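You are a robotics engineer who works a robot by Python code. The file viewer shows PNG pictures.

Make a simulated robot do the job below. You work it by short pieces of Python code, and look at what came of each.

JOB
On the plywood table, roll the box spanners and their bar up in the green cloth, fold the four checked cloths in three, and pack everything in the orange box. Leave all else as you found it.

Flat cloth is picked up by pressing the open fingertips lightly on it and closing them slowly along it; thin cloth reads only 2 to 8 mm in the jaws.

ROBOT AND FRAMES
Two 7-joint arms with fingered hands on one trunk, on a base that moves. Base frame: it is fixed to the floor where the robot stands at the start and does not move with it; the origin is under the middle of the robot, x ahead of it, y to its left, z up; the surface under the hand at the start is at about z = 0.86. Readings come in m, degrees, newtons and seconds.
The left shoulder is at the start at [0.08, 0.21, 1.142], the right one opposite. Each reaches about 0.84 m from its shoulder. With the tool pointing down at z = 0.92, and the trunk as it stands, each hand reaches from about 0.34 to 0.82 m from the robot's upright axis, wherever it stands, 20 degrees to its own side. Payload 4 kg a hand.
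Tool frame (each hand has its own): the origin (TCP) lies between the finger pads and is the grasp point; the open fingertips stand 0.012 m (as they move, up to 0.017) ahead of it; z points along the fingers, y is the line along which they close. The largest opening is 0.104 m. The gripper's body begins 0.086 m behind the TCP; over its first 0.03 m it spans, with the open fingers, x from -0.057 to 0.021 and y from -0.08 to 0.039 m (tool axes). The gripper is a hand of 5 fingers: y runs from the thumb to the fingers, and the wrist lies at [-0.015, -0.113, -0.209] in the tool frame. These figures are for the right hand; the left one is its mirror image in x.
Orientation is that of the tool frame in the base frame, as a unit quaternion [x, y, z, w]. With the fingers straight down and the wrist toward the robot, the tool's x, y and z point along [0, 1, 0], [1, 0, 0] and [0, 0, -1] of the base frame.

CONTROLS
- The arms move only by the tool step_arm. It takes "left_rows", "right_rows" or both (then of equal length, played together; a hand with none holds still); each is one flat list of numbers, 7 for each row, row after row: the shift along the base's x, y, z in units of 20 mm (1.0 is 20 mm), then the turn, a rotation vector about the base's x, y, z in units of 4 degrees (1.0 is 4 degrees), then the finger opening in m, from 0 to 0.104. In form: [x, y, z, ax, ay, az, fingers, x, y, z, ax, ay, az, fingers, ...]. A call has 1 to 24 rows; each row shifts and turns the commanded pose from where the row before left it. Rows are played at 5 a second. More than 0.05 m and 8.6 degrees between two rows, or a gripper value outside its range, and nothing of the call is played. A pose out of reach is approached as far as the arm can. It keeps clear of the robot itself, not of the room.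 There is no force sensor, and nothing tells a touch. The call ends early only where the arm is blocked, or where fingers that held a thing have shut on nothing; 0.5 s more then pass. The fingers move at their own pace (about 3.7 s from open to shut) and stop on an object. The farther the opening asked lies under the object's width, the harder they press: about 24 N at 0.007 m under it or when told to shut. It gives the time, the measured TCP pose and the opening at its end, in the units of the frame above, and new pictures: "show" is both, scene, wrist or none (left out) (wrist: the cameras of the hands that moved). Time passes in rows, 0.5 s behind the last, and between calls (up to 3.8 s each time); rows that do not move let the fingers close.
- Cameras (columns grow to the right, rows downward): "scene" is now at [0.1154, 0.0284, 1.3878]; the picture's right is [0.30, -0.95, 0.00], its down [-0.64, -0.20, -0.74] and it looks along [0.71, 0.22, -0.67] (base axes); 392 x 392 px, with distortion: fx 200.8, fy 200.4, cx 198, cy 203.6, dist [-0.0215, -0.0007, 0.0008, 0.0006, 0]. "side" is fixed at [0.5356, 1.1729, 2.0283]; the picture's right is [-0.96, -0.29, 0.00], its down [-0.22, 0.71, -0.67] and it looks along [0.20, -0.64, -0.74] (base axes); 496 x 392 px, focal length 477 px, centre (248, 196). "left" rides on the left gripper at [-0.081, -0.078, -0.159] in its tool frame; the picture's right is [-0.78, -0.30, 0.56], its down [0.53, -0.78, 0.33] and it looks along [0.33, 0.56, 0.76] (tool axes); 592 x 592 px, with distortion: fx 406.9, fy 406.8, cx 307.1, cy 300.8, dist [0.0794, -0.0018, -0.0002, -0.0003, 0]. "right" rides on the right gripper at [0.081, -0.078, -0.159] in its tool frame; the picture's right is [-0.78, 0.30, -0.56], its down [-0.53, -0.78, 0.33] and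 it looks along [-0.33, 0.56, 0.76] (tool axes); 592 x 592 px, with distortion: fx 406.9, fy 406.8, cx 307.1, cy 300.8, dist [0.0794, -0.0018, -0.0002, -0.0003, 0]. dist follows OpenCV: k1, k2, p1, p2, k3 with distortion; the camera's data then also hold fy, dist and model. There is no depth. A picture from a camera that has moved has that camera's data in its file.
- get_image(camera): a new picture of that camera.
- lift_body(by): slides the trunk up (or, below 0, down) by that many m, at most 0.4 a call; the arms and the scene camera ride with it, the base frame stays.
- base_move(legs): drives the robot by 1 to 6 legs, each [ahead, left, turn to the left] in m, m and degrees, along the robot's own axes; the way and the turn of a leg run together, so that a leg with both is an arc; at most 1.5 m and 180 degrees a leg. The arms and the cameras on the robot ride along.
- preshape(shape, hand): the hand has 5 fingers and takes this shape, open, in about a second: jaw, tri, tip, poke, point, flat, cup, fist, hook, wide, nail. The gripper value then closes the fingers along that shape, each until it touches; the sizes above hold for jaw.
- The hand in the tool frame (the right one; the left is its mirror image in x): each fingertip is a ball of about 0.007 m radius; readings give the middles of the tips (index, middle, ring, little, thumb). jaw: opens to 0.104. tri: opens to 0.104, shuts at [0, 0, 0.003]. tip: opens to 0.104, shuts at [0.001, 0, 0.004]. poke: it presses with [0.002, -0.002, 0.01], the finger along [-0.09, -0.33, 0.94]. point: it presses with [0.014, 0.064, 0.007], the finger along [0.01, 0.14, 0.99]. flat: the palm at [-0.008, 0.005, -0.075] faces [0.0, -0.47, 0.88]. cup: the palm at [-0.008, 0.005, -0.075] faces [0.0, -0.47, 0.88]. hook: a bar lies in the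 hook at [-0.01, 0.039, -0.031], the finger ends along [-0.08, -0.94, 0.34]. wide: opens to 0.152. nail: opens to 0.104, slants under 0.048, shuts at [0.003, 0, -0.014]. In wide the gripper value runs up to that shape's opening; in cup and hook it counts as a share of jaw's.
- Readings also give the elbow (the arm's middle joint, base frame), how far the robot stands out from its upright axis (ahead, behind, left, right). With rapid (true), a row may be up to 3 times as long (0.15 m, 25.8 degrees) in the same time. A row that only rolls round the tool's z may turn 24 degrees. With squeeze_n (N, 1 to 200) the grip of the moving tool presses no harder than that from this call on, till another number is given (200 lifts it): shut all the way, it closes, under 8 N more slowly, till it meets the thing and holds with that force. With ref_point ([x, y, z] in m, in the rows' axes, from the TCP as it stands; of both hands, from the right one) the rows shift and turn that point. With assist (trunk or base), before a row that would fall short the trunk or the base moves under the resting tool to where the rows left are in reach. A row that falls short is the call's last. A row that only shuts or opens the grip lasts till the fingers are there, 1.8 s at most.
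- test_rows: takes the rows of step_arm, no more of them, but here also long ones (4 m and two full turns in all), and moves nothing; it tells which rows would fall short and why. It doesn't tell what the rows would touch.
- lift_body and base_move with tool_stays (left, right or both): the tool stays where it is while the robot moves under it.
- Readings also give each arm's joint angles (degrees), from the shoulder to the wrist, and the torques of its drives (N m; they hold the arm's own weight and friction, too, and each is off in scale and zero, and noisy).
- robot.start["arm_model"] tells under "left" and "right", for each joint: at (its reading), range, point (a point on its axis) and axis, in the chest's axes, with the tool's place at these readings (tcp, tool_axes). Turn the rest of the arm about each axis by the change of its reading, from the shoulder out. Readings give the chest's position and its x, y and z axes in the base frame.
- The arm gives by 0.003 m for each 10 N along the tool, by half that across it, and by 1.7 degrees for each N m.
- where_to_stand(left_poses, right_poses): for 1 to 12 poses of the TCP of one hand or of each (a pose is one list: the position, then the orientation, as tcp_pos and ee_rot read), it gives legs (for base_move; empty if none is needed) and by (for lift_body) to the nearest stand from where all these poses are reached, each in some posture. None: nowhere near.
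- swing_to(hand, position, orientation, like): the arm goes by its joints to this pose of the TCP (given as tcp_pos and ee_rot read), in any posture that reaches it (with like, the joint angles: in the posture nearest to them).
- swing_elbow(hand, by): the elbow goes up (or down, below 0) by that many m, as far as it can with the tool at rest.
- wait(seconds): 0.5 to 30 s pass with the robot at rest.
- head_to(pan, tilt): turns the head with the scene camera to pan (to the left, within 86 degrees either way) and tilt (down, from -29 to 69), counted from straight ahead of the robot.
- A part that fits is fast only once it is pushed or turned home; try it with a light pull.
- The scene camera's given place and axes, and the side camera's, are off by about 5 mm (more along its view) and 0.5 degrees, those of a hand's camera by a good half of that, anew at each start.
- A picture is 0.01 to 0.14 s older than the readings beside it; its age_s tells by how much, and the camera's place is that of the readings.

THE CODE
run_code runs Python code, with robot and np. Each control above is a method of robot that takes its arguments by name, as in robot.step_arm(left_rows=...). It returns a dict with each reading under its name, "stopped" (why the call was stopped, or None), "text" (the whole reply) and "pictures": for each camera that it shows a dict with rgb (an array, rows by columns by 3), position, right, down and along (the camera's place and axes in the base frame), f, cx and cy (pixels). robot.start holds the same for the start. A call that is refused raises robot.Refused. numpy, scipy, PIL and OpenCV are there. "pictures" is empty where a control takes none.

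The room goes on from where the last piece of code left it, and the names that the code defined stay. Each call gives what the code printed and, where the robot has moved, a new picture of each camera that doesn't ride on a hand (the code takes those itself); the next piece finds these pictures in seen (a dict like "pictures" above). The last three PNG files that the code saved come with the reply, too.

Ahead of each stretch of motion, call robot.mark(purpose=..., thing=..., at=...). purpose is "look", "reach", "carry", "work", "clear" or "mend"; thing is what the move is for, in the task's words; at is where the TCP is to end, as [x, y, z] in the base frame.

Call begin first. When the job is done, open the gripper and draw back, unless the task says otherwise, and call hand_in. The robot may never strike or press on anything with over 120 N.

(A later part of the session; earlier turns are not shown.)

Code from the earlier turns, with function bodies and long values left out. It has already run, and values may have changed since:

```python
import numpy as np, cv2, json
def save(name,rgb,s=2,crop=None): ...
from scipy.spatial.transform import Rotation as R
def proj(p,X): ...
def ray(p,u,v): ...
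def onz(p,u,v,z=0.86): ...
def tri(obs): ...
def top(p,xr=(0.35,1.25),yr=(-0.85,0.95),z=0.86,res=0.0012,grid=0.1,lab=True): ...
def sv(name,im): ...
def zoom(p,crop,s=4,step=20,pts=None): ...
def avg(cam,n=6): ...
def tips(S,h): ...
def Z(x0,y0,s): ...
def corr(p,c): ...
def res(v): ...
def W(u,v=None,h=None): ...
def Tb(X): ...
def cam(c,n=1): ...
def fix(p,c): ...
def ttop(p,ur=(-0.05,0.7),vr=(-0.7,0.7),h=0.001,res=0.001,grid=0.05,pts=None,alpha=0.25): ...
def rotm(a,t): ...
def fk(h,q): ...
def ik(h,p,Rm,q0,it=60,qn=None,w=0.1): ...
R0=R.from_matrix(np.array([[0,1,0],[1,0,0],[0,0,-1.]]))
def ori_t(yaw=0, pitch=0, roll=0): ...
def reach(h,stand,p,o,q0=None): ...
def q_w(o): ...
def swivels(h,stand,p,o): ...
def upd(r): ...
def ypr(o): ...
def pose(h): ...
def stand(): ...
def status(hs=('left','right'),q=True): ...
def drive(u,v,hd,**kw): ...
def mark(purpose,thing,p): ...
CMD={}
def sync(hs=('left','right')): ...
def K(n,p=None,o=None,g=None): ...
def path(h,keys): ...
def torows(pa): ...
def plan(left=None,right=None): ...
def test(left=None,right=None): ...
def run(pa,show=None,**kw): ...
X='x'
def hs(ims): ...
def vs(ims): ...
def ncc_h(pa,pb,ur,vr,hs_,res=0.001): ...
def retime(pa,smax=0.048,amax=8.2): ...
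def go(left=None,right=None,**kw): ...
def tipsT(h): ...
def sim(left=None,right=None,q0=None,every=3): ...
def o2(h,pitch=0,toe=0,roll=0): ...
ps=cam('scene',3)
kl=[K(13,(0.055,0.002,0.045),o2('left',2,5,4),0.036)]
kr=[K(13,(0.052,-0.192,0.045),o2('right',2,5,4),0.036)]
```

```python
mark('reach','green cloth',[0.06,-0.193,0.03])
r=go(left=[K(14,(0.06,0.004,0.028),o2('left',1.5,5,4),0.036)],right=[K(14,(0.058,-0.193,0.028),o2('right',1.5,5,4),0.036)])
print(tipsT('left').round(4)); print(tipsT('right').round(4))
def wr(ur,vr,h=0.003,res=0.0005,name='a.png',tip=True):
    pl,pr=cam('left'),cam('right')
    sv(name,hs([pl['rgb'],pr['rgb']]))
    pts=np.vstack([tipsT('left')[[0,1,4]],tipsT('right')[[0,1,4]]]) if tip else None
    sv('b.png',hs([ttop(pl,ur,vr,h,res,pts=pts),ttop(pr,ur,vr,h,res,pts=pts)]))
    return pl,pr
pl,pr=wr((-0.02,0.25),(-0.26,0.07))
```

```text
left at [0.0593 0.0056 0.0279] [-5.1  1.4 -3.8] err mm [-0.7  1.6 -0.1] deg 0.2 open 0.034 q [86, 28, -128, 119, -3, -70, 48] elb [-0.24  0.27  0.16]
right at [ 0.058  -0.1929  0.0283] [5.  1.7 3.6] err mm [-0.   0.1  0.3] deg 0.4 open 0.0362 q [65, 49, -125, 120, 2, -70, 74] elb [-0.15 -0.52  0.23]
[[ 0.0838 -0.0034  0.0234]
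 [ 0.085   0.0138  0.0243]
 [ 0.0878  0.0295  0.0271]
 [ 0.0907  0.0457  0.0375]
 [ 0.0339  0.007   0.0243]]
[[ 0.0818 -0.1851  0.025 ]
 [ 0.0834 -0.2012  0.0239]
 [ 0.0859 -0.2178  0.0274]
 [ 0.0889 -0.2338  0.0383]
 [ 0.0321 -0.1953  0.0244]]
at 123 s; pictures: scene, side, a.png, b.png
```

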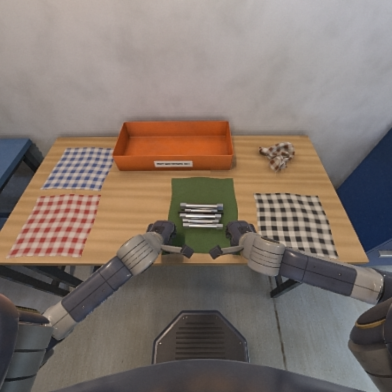

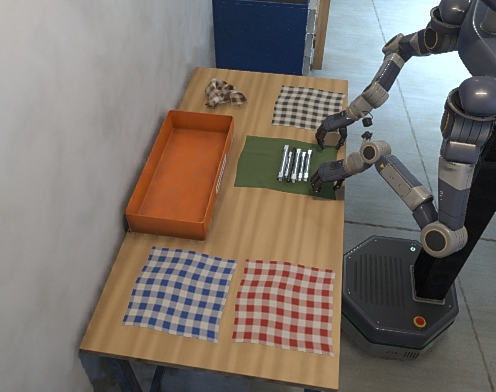

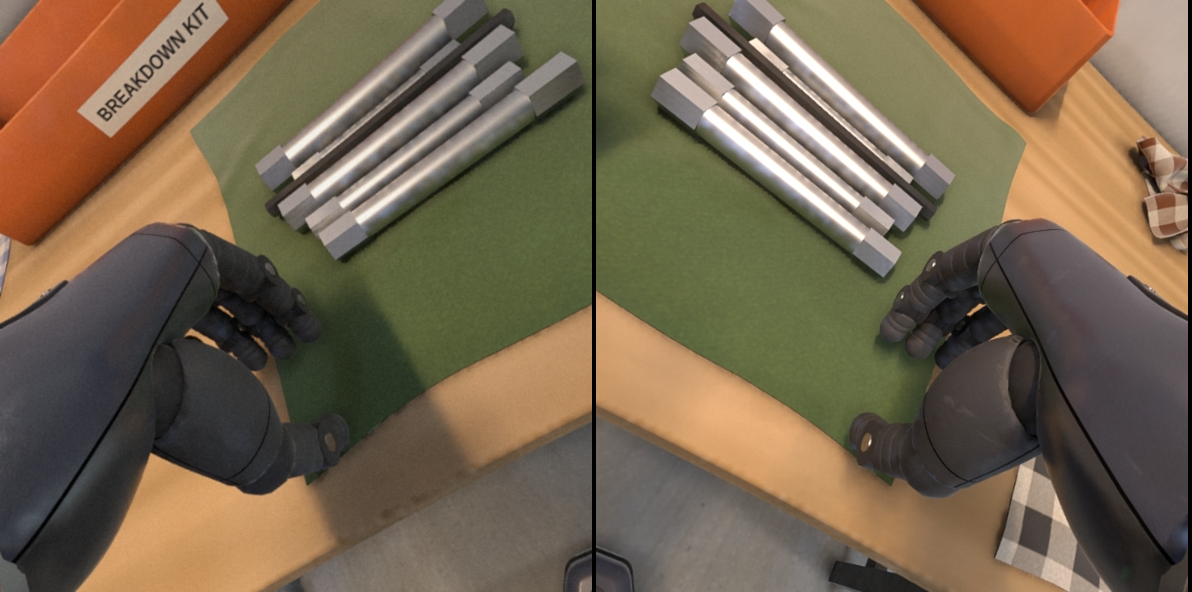

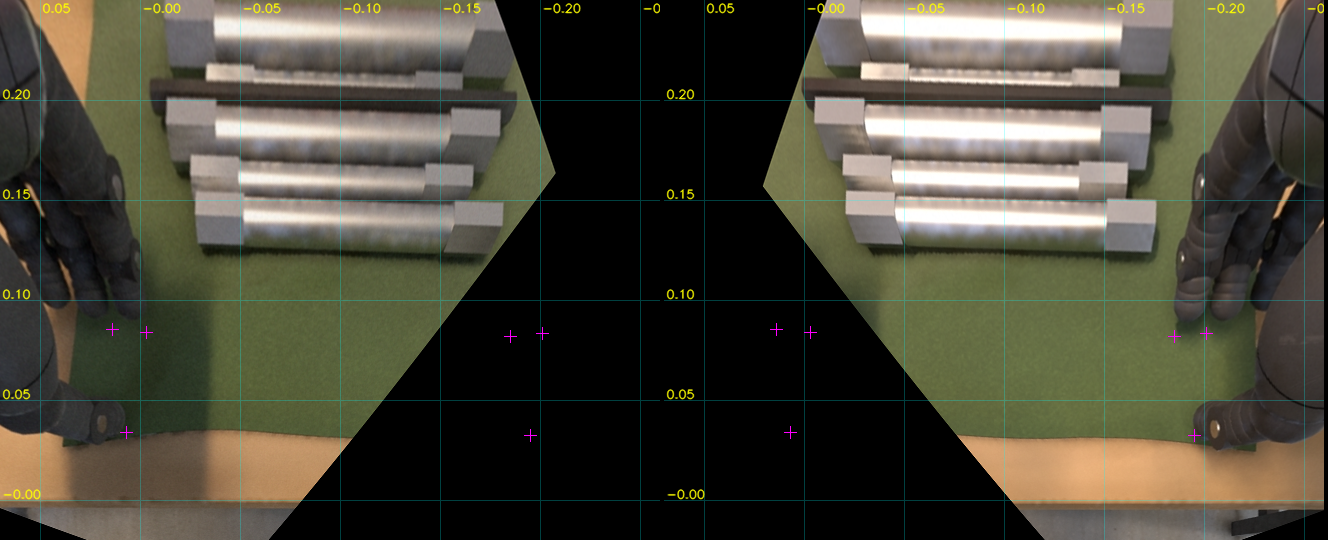

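```python
mark('reach','green cloth',[0.078,-0.193,0.012])
r=go(left=[K(4,(0.063,0.004,0.012))],right=[K(4,(0.061,-0.193,0.012))],squeeze_n=15)
print(tipsT('left')[[0,1,4]].round(4)); print(tipsT('right')[[0,1,4]].round(4))
r=go(left=[K(7,(0.080,0.0025,0.012),None,0.0),K(2)],right=[K(7,(0.078,-0.1915,0.012),None,0.0),K(2)],squeeze_n=15)
print(tipsT('left')[[0,1,4]].round(4)); print(tipsT('right')[[0,1,4]].round(4))
pl,pr=wr((-0.02,0.25),(-0.26,0.07))
```

```text
left at [0.0618 0.005  0.0143] [-5.1  1.5 -3.9] err mm [-1.2  1.   2.3] deg 0.1 open 0.0345 q [86, 28, -128, 116, -3, -67, 49] elb [-0.24  0.27  0.16]
right at [ 0.0601 -0.1934  0.0142] [5.  1.7 3.6] err mm [-0.9 -0.4  2.2] deg 0.4 open 0.0365 q [65, 48, -127, 117, 1, -67, 75] elb [-0.15 -0.52  0.23]
[[ 0.0864 -0.004   0.0099]
 [ 0.0876  0.0131  0.0107]
 [ 0.0365  0.0063  0.0107]]
[[ 0.0839 -0.1857  0.0109]
 [ 0.0856 -0.2018  0.0098]
 [ 0.0342 -0.1959  0.0103]]
left at [0.079  0.0026 0.0149] [-5.1  1.6 -3.8] err mm [-1.   0.1  2.9] deg 0.1 open 0.0 q [82, 25, -122, 114, -2, -67, 45] elb [-0.24  0.26  0.16]
right at [ 0.0775 -0.191   0.0145] [5.1 1.7 3.9] err mm [-0.5  0.5  2.5] deg 0.3 open 0.0 q [63, 48, -122, 114, 4, -66, 73] elb [-0.14 -0.51  0.23]
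[[ 0.0765 -0.0064  0.0126]
 [ 0.0851  0.0133  0.0091]
 [ 0.0751  0.0043  0.0116]]
[[ 0.0769 -0.18    0.0123]
 [ 0.0806 -0.2     0.01  ]
 [ 0.068  -0.1914  0.0101]]
at 127 s; pictures: scene, side, a.png, b.png
```

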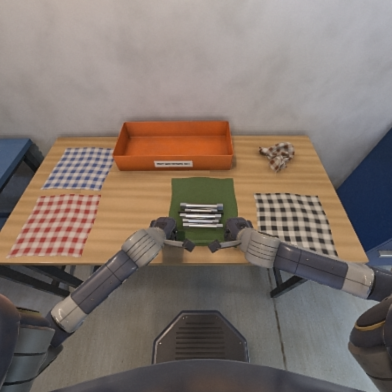

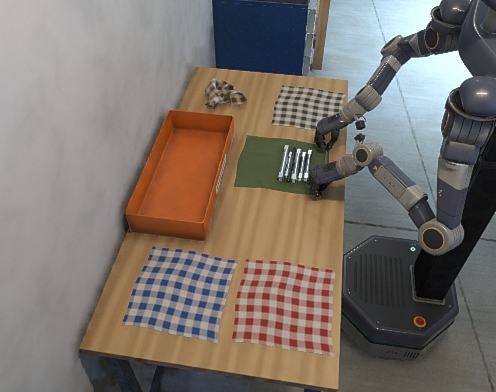

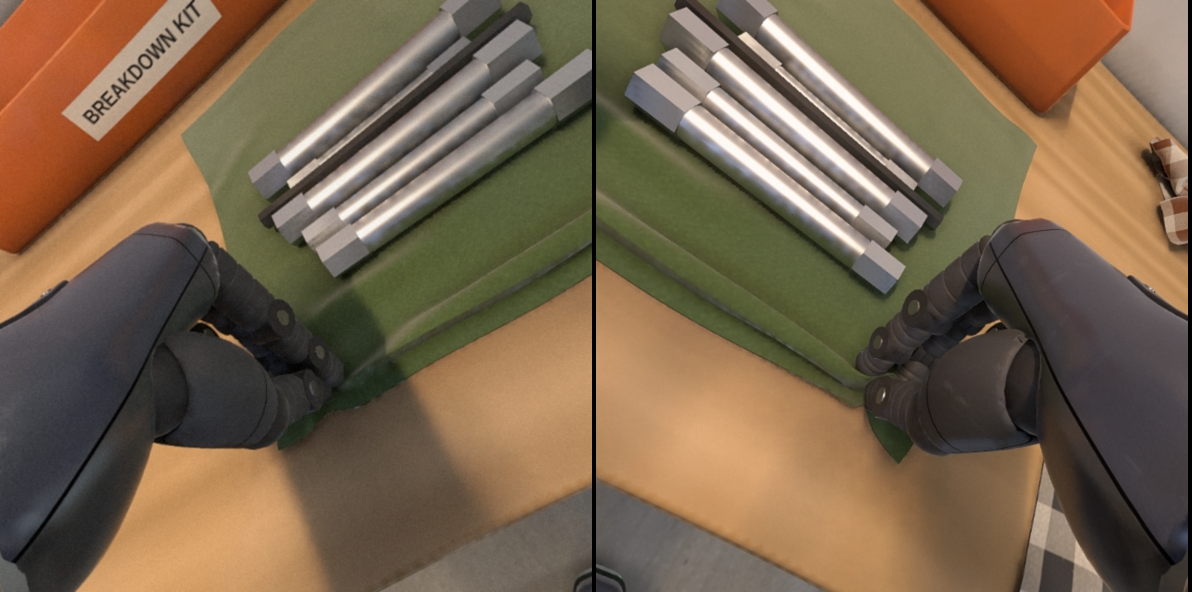

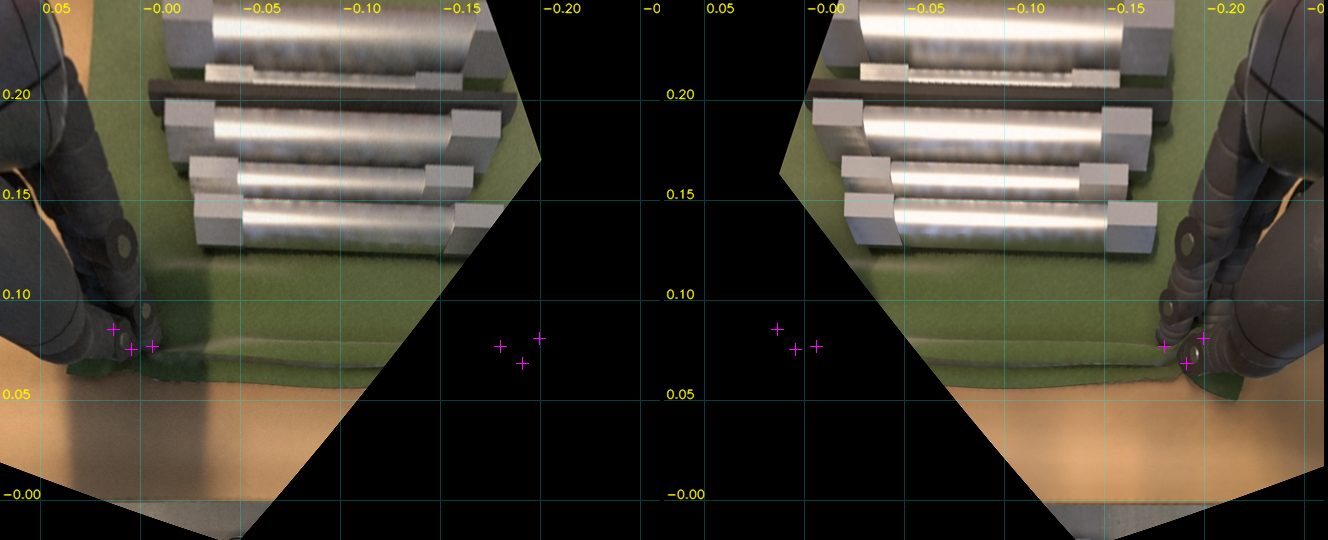

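```python
def bi(keys,vl,vr_,toe=5,roll=4,dl=0.0,**kw):
    """keys: (rows,u,h,pitch,opening)"""
    kl=[K(k[0],(k[1]+dl,vl,k[2]),o2('left',k[3],toe,roll),k[4] if len(k)>4 else None) for k in keys]
    kr=[K(k[0],(k[1],vr_,k[2]),o2('right',k[3],toe,roll),k[4] if len(k)>4 else None) for k in keys]
    return go(kl,kr,**kw)
mark('work','green cloth',[0.15,-0.1915,0.07])
r=bi([(4,0.092,0.045,-2),(5,0.145,0.07,-12)],0.0025,-0.1915,squeeze_n=15)
pl,pr=wr((-0.02,0.3),(-0.26,0.07))
sv('c.png',hs([zoom(cam('side',2),(220,110,360,220),5,0),zoom(cam('scene',2),(140,160,270,270),5,0)]))
```

```text
left at [0.145  0.0036 0.0696] [ -4.9 -11.8  -4.8] err mm [ 0.   1.1 -0.4] deg 0.3 open 0.0 q [36, 33, -66, 102, 21, -89, 35] elb [-0.12  0.23  0.17]
right at [ 0.1451 -0.1915  0.0701] [  5.2 -12.    5.1] err mm [0.1 0.  0.1] deg 0.2 open 0.0 q [44, 58, -93, 102, 40, -76, 56] elb [-0.07 -0.49  0.27]
at 129 s; pictures: scene, side, a.png, b.png, c.png
```

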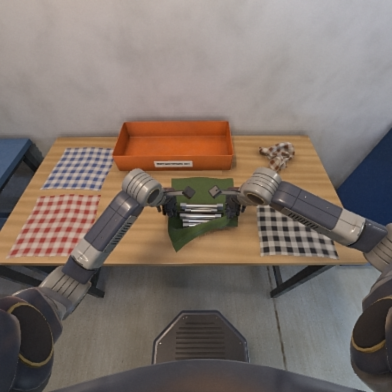

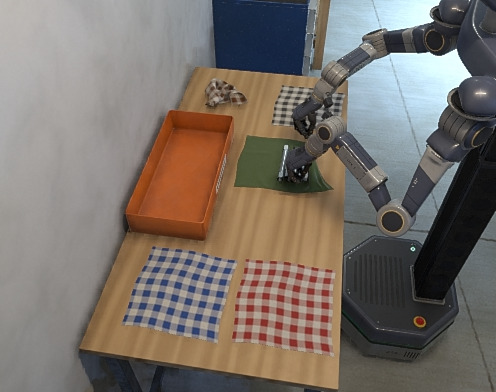

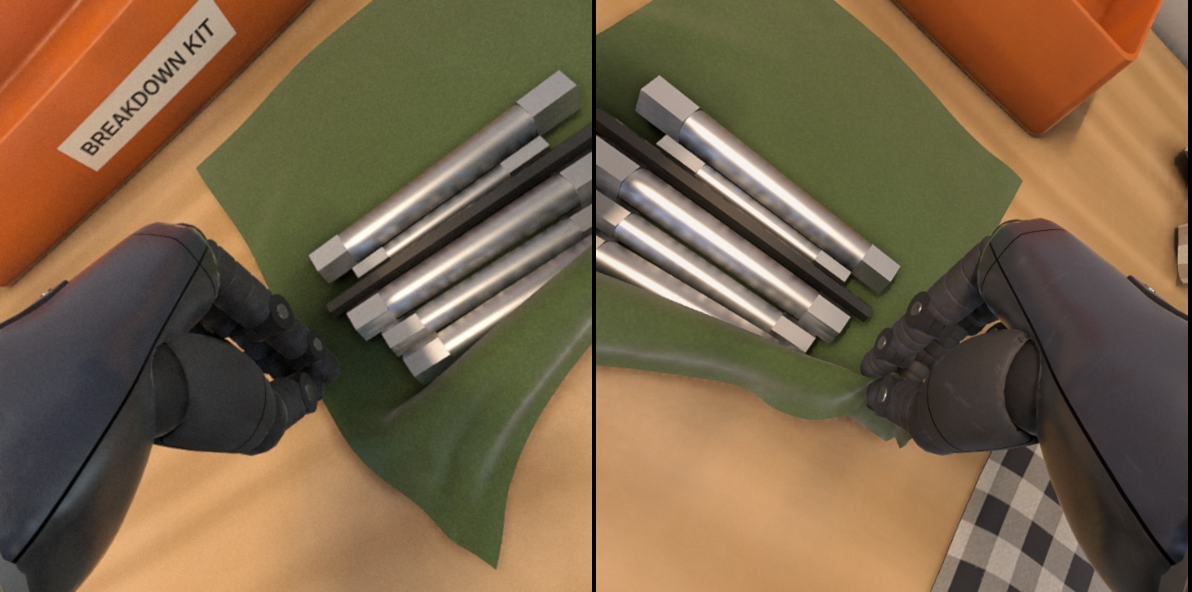

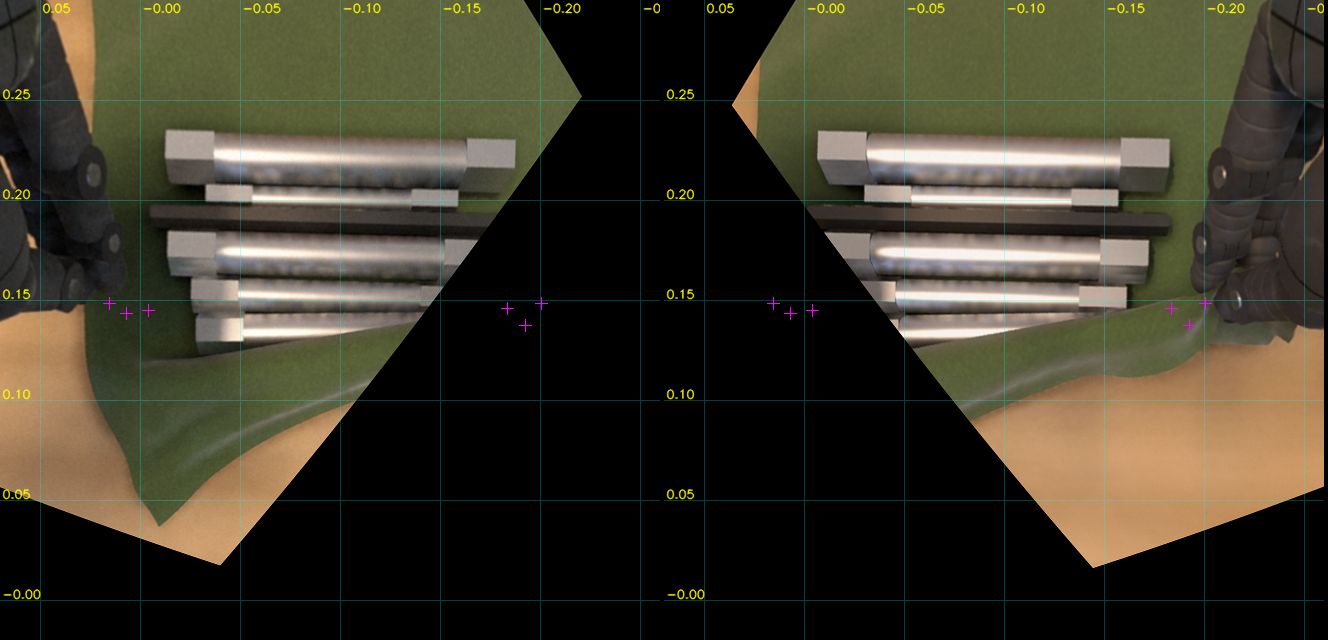

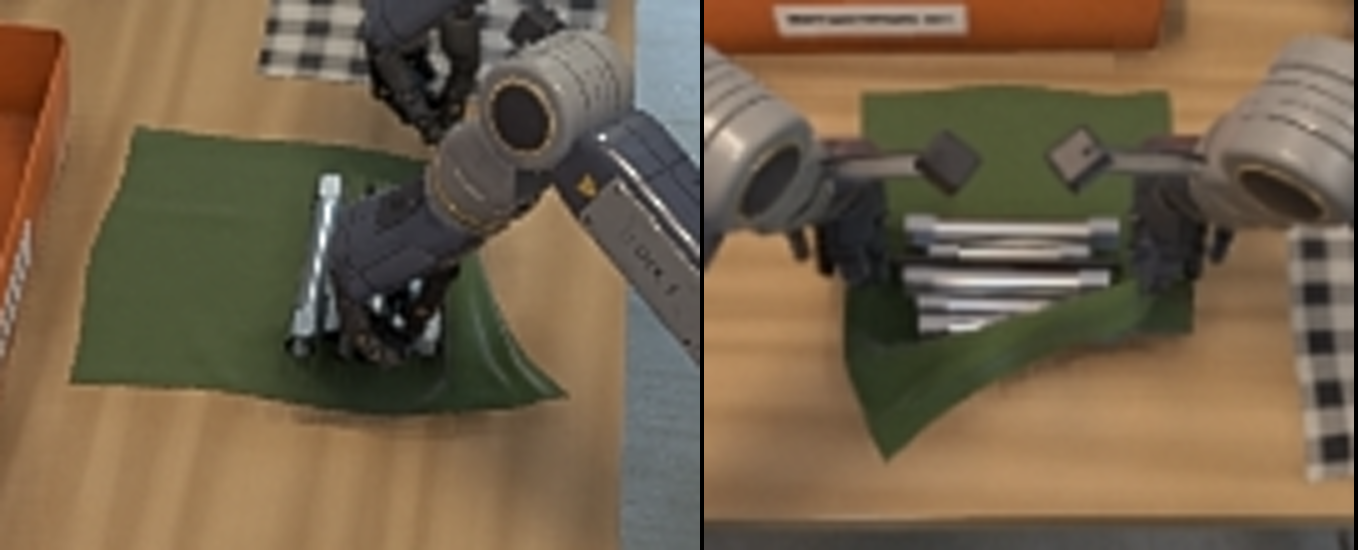

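```python
ps=cam('scene',3); pd=cam('side',3)
Xc,e=tri([(pl,497,568),(ps,176.0,251.7),(pd,333.1,188.7)]); print(Tb(Xc).round(4),e)
print(tipsT('left').round(4)); print(tipsT('right').round(4))
sv('a.png',hs([zoom(pl,(250,250,592,592),2.5,20),zoom(pr,(0,250,400,500),2,20)]))
sv('c.png',hs([zoom(pd,(270,130,350,210),9,10),zoom(ps,(160,190,250,260),9,10)]))
```

```text
[ 0.0363 -0.01    0.    ] [0.0005024712057768784, 0.0005690452794137965, 0.00014246070942469403]
[[ 0.145  -0.0044  0.0657]
 [ 0.1484  0.0152  0.0634]
 [ 0.1509  0.03    0.066 ]
 [ 0.1564  0.0472  0.0764]
 [ 0.143   0.0069  0.0689]]
[[ 0.1457 -0.1837  0.0664]
 [ 0.1482 -0.2007  0.0646]
 [ 0.1473 -0.2182  0.0675]
 [ 0.1524 -0.2346  0.0779]
 [ 0.1375 -0.1928  0.0686]]
at 129 s; pictures: a.png, c.png
```

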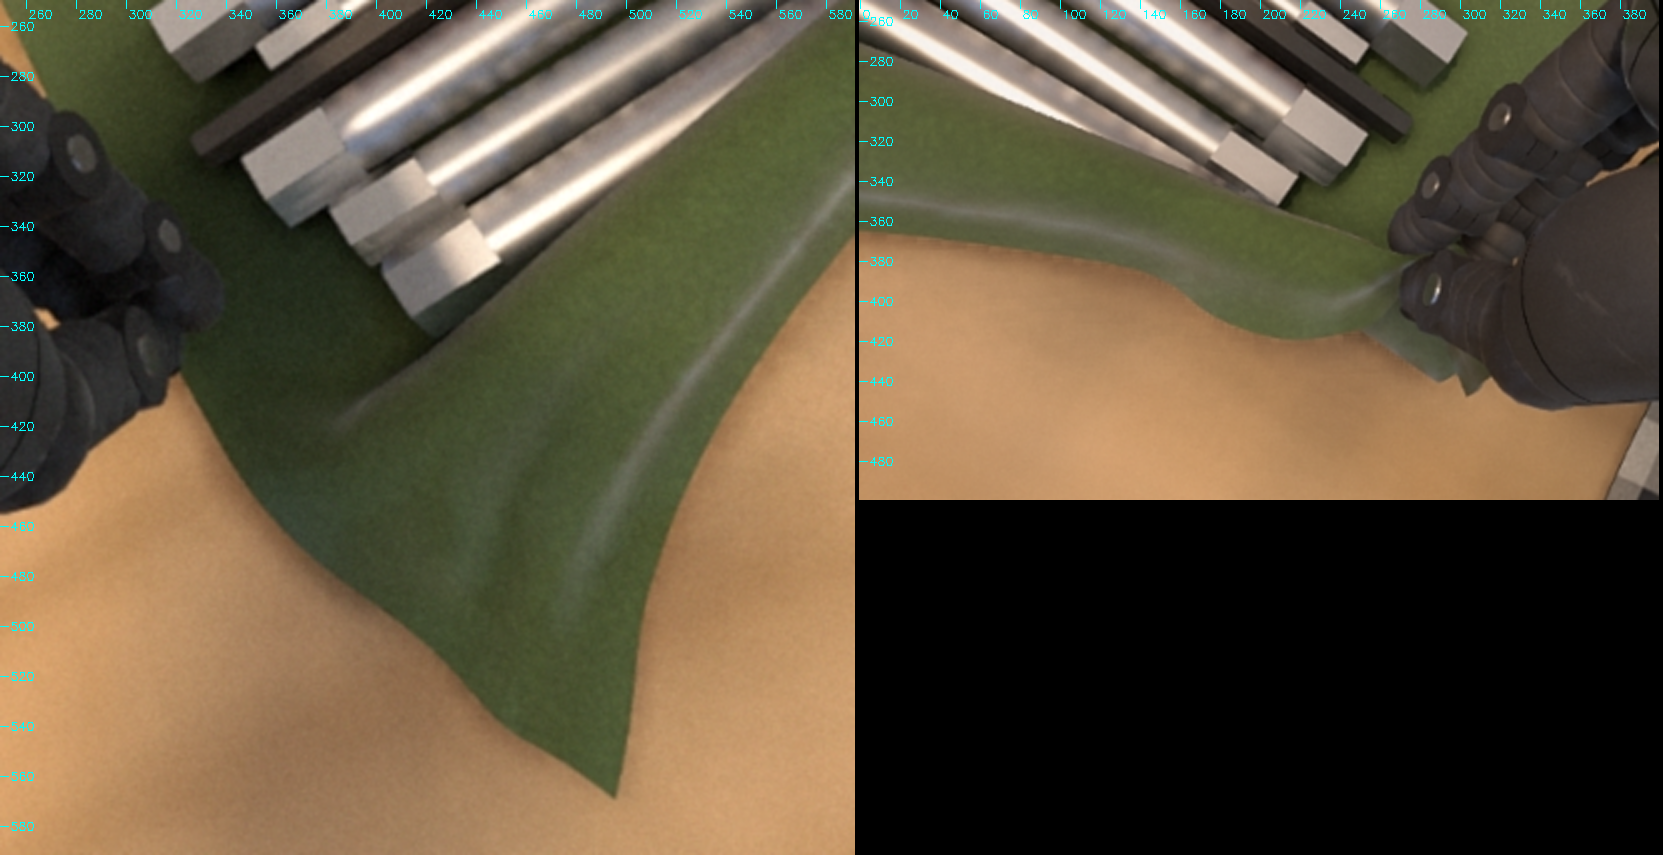

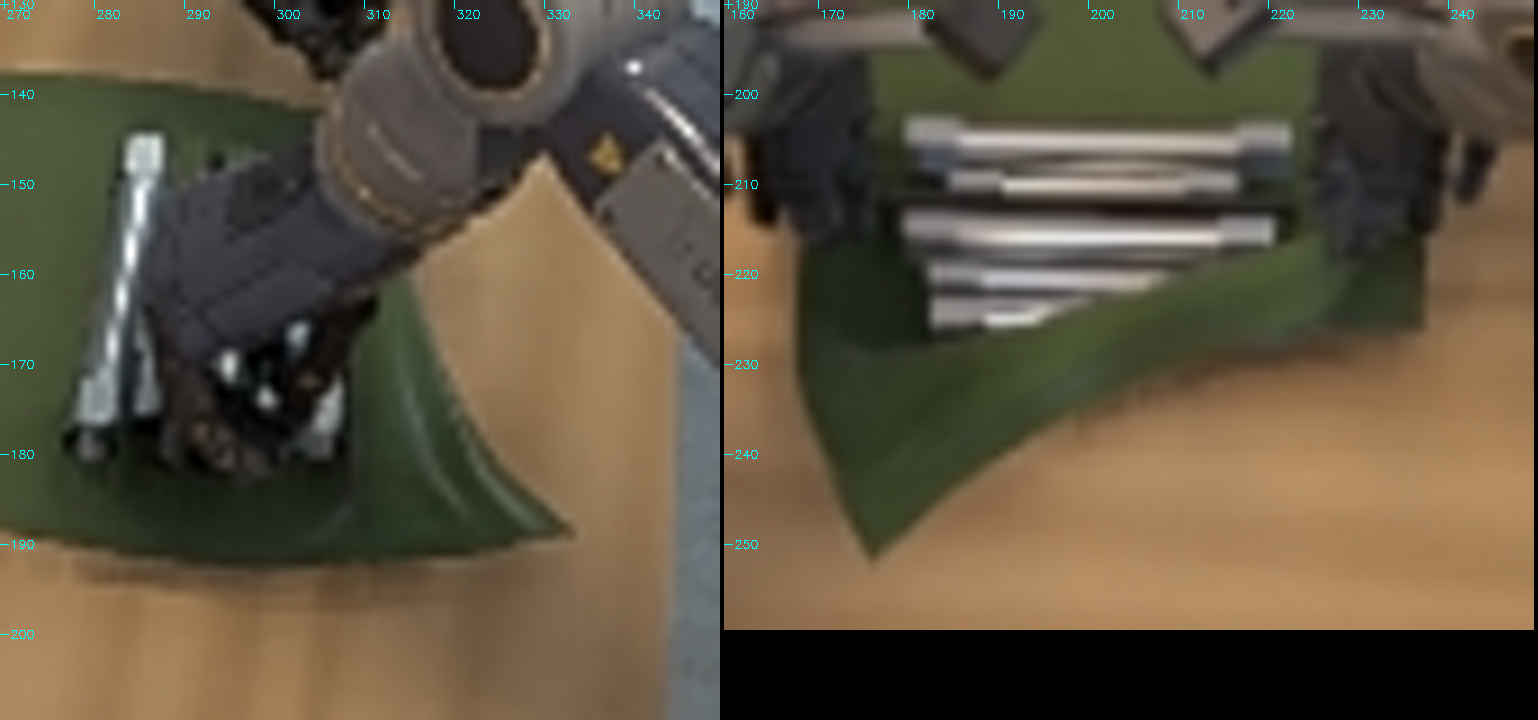

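```python
mark('mend','green cloth',[0.073,-0.008,0.013])
r=go(left=[K(4,(0.09,0.002,0.058),X,0.046),K(4,(0.073,-0.008,0.03),(10,1.5,-3)),K(4,(0.073,-0.008,0.0128))],squeeze_n=8)
print(tipsT('left')[[0,1,4]].round(4))
pl0=cam('left')
r=go(left=[K(5,(0.084,-0.006,0.0128),None,0.022)],squeeze_n=8)
pl1=cam('left')
r=go(left=[K(5,(0.092,-0.0045,0.0128),None,0.0),K(2)],squeeze_n=8)
print(tipsT('left')[[0,1,4]].round(4), r['left_fingertips'])
pl2=cam('left'); pr=cam('right')
sv('a.png',hs([zoom(p,(200,230,480,520),2,0) for p in (pl0,pl1,pl2)]))
sv('b.png',pr['rgb'])
```

```text
left at [ 0.0725 -0.0066  0.014 ] [10.   1.6 -3.1] err mm [-0.5  1.4  1.2] deg 0.1 open 0.0465 q [76, 19, -123, 112, -16, -79, 62] elb [-0.23  0.23  0.14]
[[ 0.1034 -0.0075  0.0113]
 [ 0.1001  0.0101  0.0111]
 [ 0.0425 -0.0113  0.0092]]
left at [ 0.0836 -0.0049  0.0123] [10.   1.6 -3.1] err mm [-0.4  1.1 -0.5] deg 0.1 open 0.022 q [76, 17, -119, 111, -16, -78, 59] elb [-0.23  0.22  0.14]
left at [ 0.0915 -0.0036  0.0132] [10.   1.6 -3.1] err mm [-0.5  0.9  0.4] deg 0.1 open 0.0065 q [74, 16, -116, 110, -16, -77, 56] elb [-0.23  0.21  0.14]
[[ 0.1002 -0.0085  0.0116]
 [ 0.0979  0.0088  0.0098]
 [ 0.0888 -0.005   0.0126]] [[-0.0062, 0.0077, 0.0022], [0.0113, 0.0084, 0.003], [0.0281, 0.0048, -0.0005], [0.0422, 0.0076, -0.0123], [-0.0008, -0.0029, 0.0006]]
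at 136 s; pictures: scene, side, a.png, b.png
```

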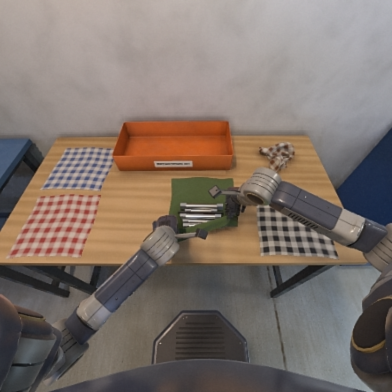

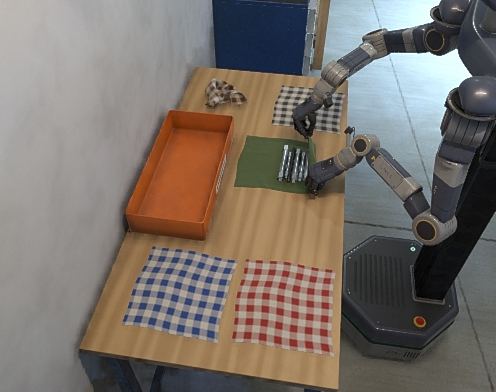

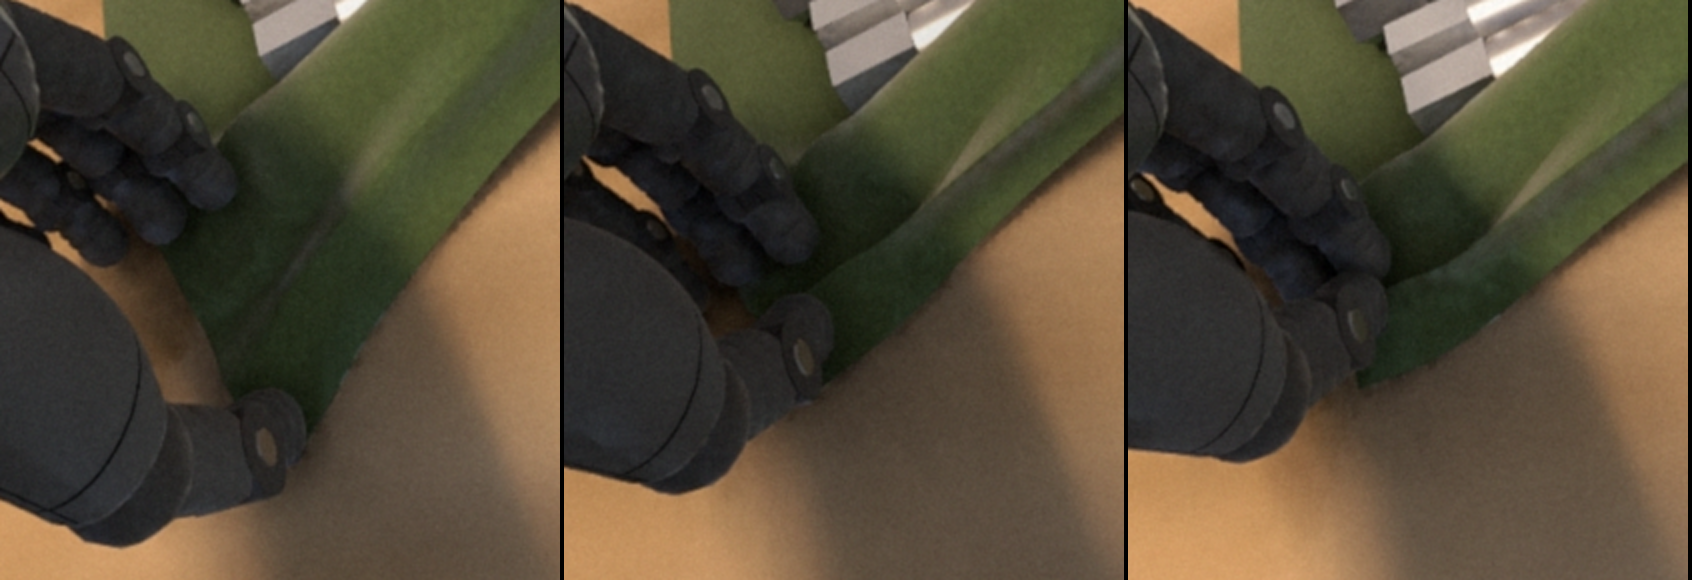

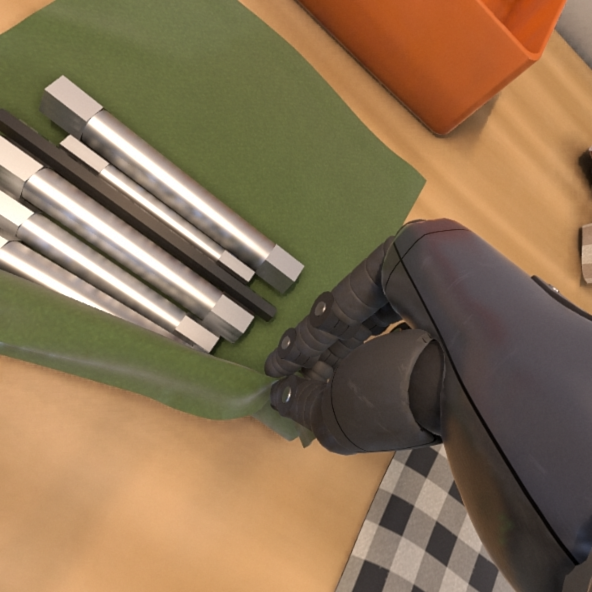

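```python
mark('work','green cloth',[0.145,0.012,0.07])
r=go(left=[K(4,(0.10,0.002,0.042),X),K(5,(0.145,0.012,0.068),o2('left',-12,5,4))],squeeze_n=8)
pl,pr=wr((-0.02,0.3),(-0.26,0.07))
print(r['left_fingertips'])
sv('c.png',hs([zoom(cam('side',2),(220,110,360,220),5,0),zoom(cam('scene',2),(140,160,270,270),5,0)]))
```

```text
STOPPED stopped in row 6 (left hand): the held thing left the tool; the commanded pose is now the measured one
left at [0.1068 0.0054 0.0468] [ 1.6 -6.4 -4.2] err mm [-38.2  -6.6 -21.2] deg 8.6 open 0.0 q [50, 15, -78, 111, 1, -85, 35] elb [-0.21  0.19  0.13]
[[-0.0059, 0.0063, 0.0039], [0.0111, 0.004, 0.0022], [0.0285, 0.003, 0.0014], [0.043, 0.0059, -0.0118], [-0.0001, -0.0031, 0.0012]]
at 137 s; pictures: scene, side, a.png, b.png, c.png
```

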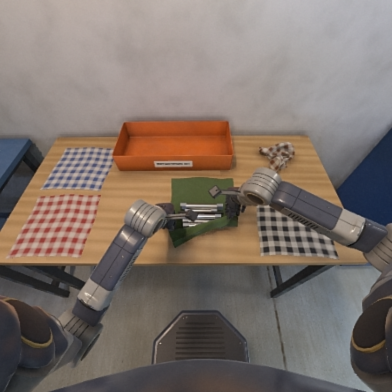

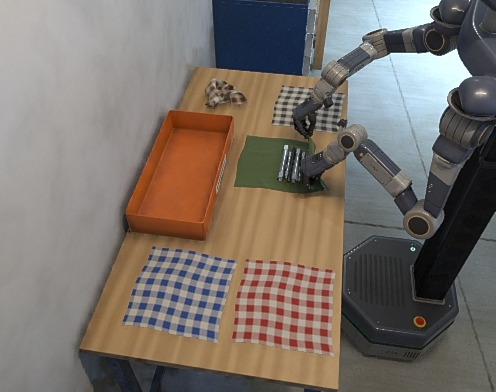

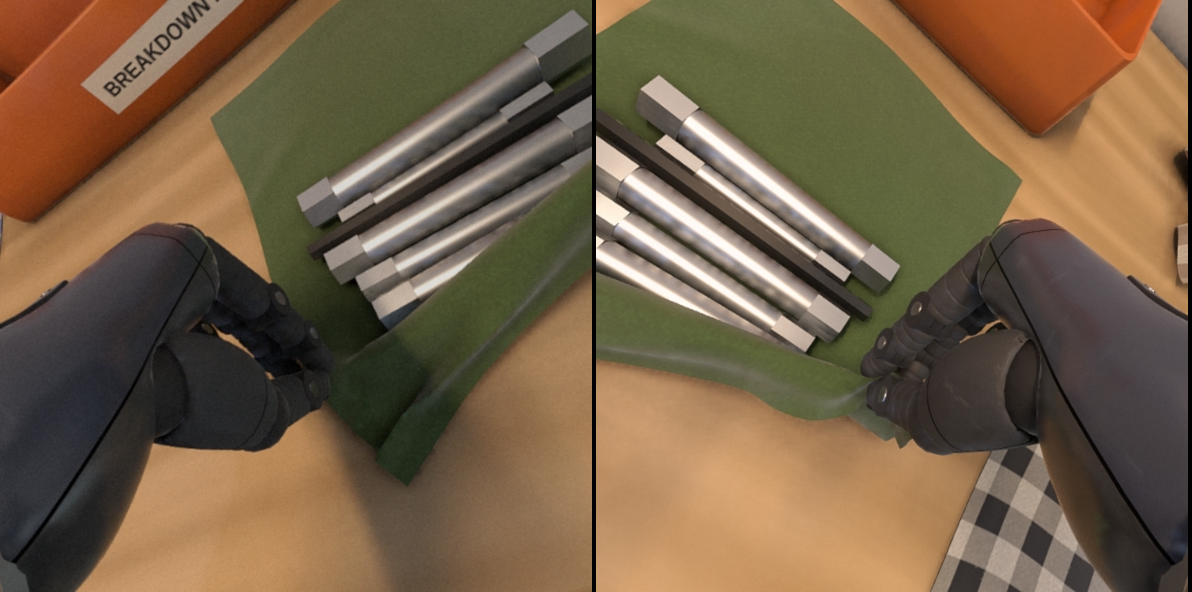

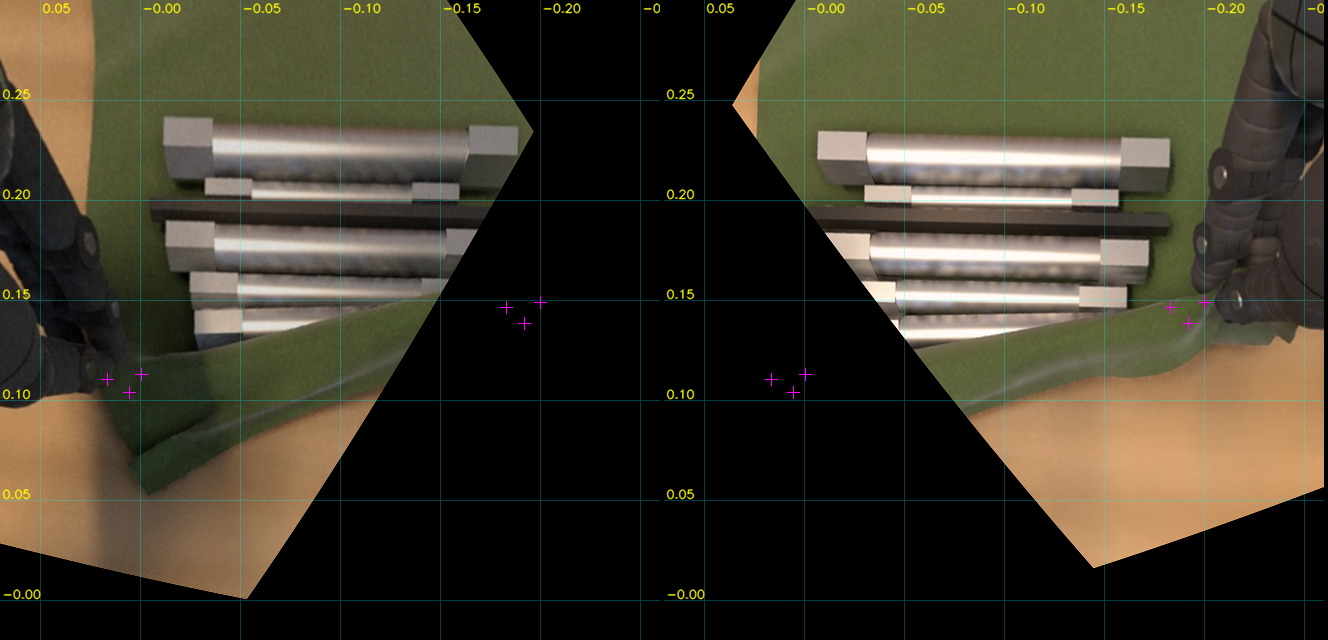

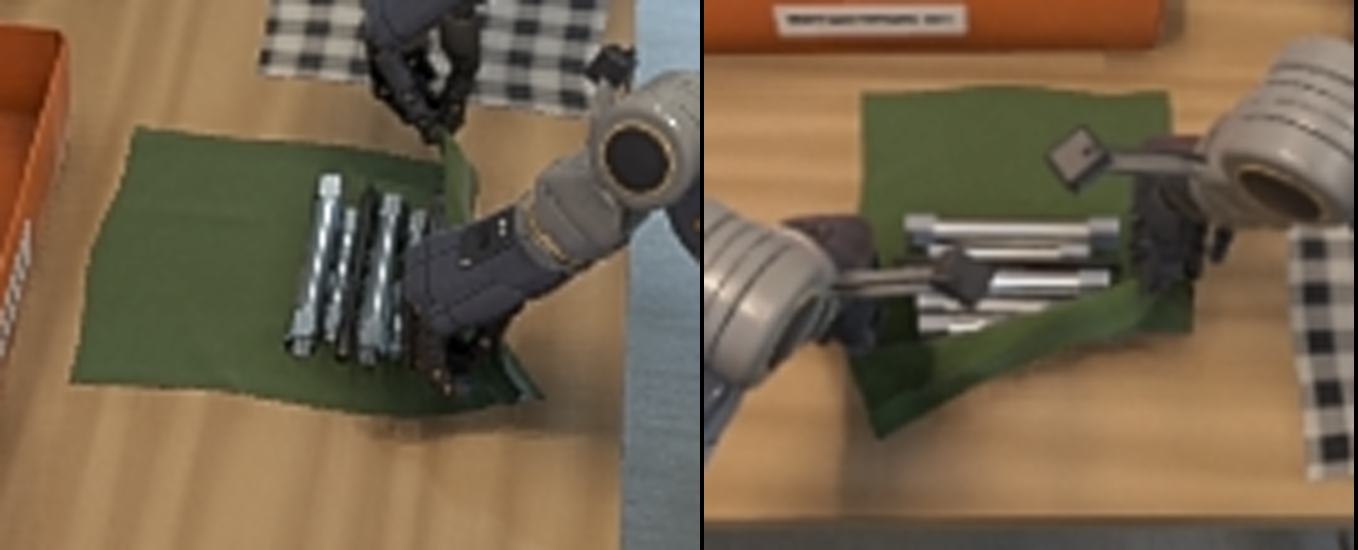

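```python
sync(['left']); CMD['left'][6]=0.0
mark('mend','green cloth',[0.077,-0.016,0.011])
r=go(left=[K(5,(0.085,-0.008,0.05),(5,2,-3),0.044),K(3,(0.077,-0.016,0.035)),K(4,(0.076,-0.016,0.011))],squeeze_n=20)
print(tipsT('left')[[0,1,4]].round(4))
pl0=cam('left')
r=go(left=[K(6,(0.083,-0.0155,0.0105),(5,4,-3),(0.02,))],squeeze_n=20)
print(tipsT('left')[[0,1,4]].round(4))
pl1=cam('left')
sv('a.png',hs([zoom(p,(200,230,520,520),2.5,0) for p in (pl0,pl1)]))
```

```text
left at [ 0.075  -0.0165  0.0139] [ 5.1  2.1 -3.2] err mm [-1.  -0.5  2.9] deg 0.2 open 0.043 q [75, 20, -122, 112, -14, -76, 58] elb [-0.23  0.23  0.14]
[[ 0.1044 -0.0199  0.0111]
 [ 0.1036 -0.0029  0.0102]
 [ 0.0454 -0.0198  0.0095]]
left at [ 0.0822 -0.016   0.0116] [ 4.9  3.9 -3. ] err mm [-0.8 -0.5  1.1] deg 0.2 open 0.0158 q [75, 20, -123, 111, -16, -74, 59] elb [-0.23  0.23  0.14]
[[ 0.0955 -0.0213  0.0092]
 [ 0.0958 -0.0037  0.009 ]
 [ 0.0768 -0.0176  0.0111]]
at 142 s; pictures: scene, side, a.png
```

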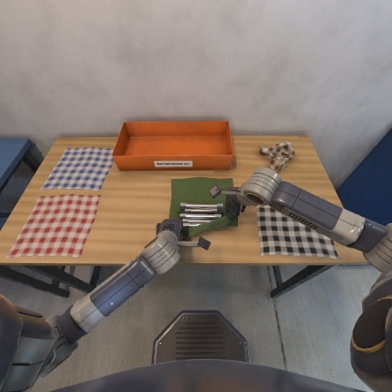

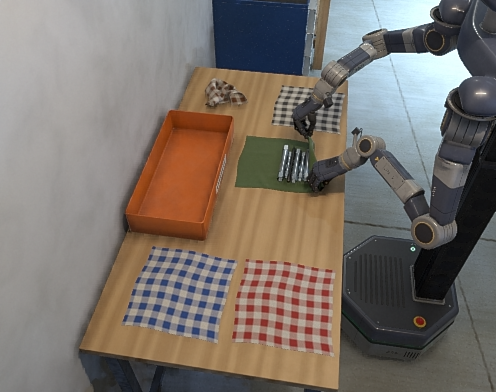

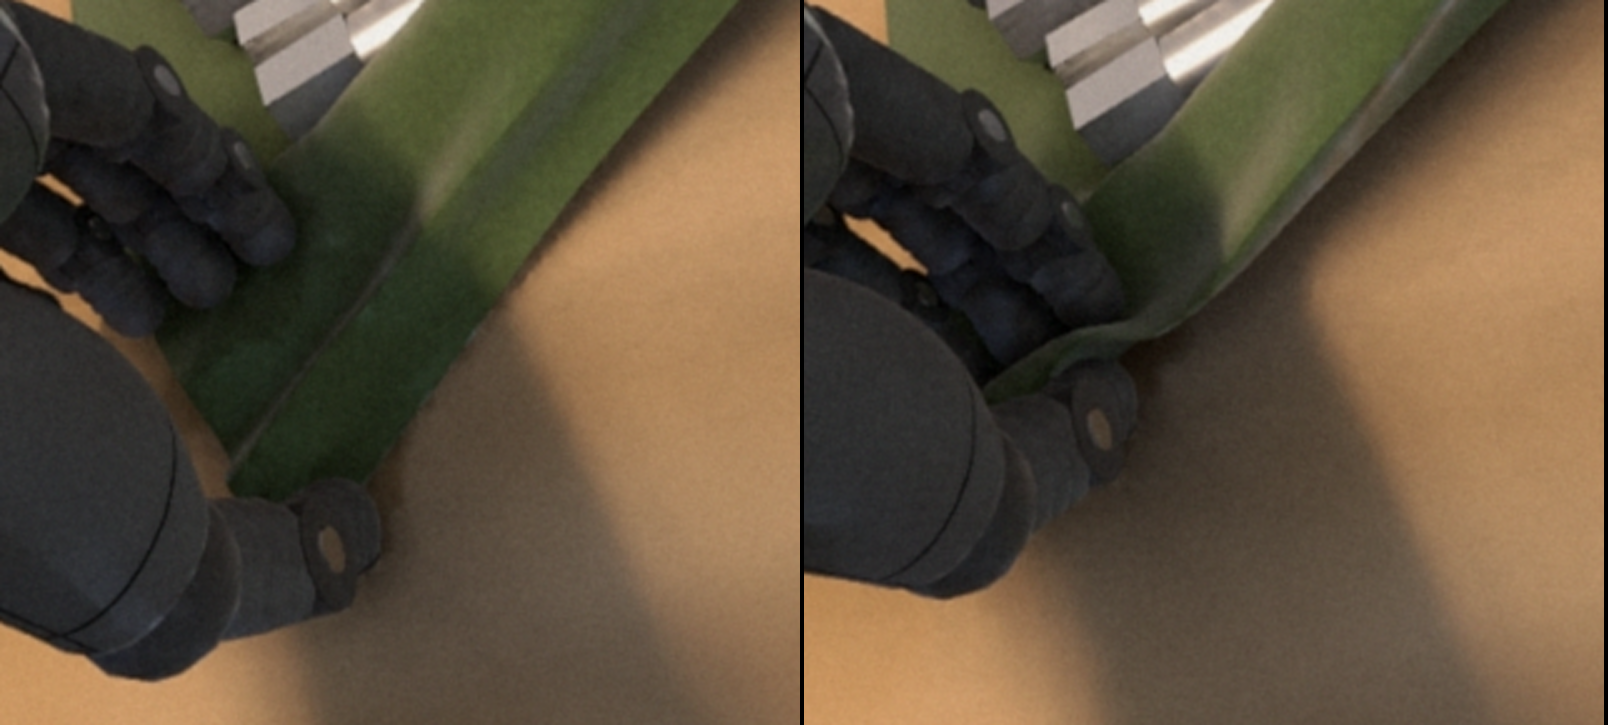

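```python
r=go(left=[K(4,(0.086,-0.0155,0.0105),None,0.0)],squeeze_n=20)
print(tipsT('left')[[0,1,4]].round(4),r['left_fingertips'])
pl0=cam('left')
mark('work','green cloth',[0.145,0.002,0.07])
r=go(left=[K(4,(0.096,-0.01,0.04),X),K(5,(0.145,0.002,0.068),o2('left',-12,5,4))],squeeze_n=20)
print(r['left_fingertips'])
pl,pr=wr((-0.02,0.3),(-0.26,0.07))
sv('c.png',hs([zoom(pl0,(200,230,520,520),2,0),zoom(cam('scene',2),(140,160,270,270),5,0)]))
```

```text
left at [ 0.0844 -0.0163  0.0119] [ 4.9  4.  -3. ] err mm [-1.6 -0.8  1.4] deg 0.1 open 0.0063 q [75, 20, -122, 110, -16, -74, 59] elb [-0.23  0.23  0.14]
[[ 0.0976 -0.0216  0.0089]
 [ 0.0913 -0.0045  0.0099]
 [ 0.0828 -0.0179  0.0122]] [[-0.0062, 0.0125, 0.0042], [0.0113, 0.0078, 0.002], [0.0271, 0.0063, 0.0009], [0.0432, 0.0083, -0.0125], [-0.0015, -0.0017, -0.0003]]
left at [0.1443 0.0013 0.0677] [ -4.9 -11.8  -5.1] err mm [-0.7 -0.7 -0.3] deg 0.2 open 0.0053 q [34, 30, -63, 102, 19, -90, 33] elb [-0.13  0.21  0.16]
[[-0.0071, 0.0108, 0.0031], [0.0113, 0.0078, 0.002], [0.0277, 0.0052, 0.0], [0.0432, 0.0083, -0.0125], [-0.0015, -0.0017, -0.0003]]
at 146 s; pictures: scene, side, a.png, b.png, c.png
```

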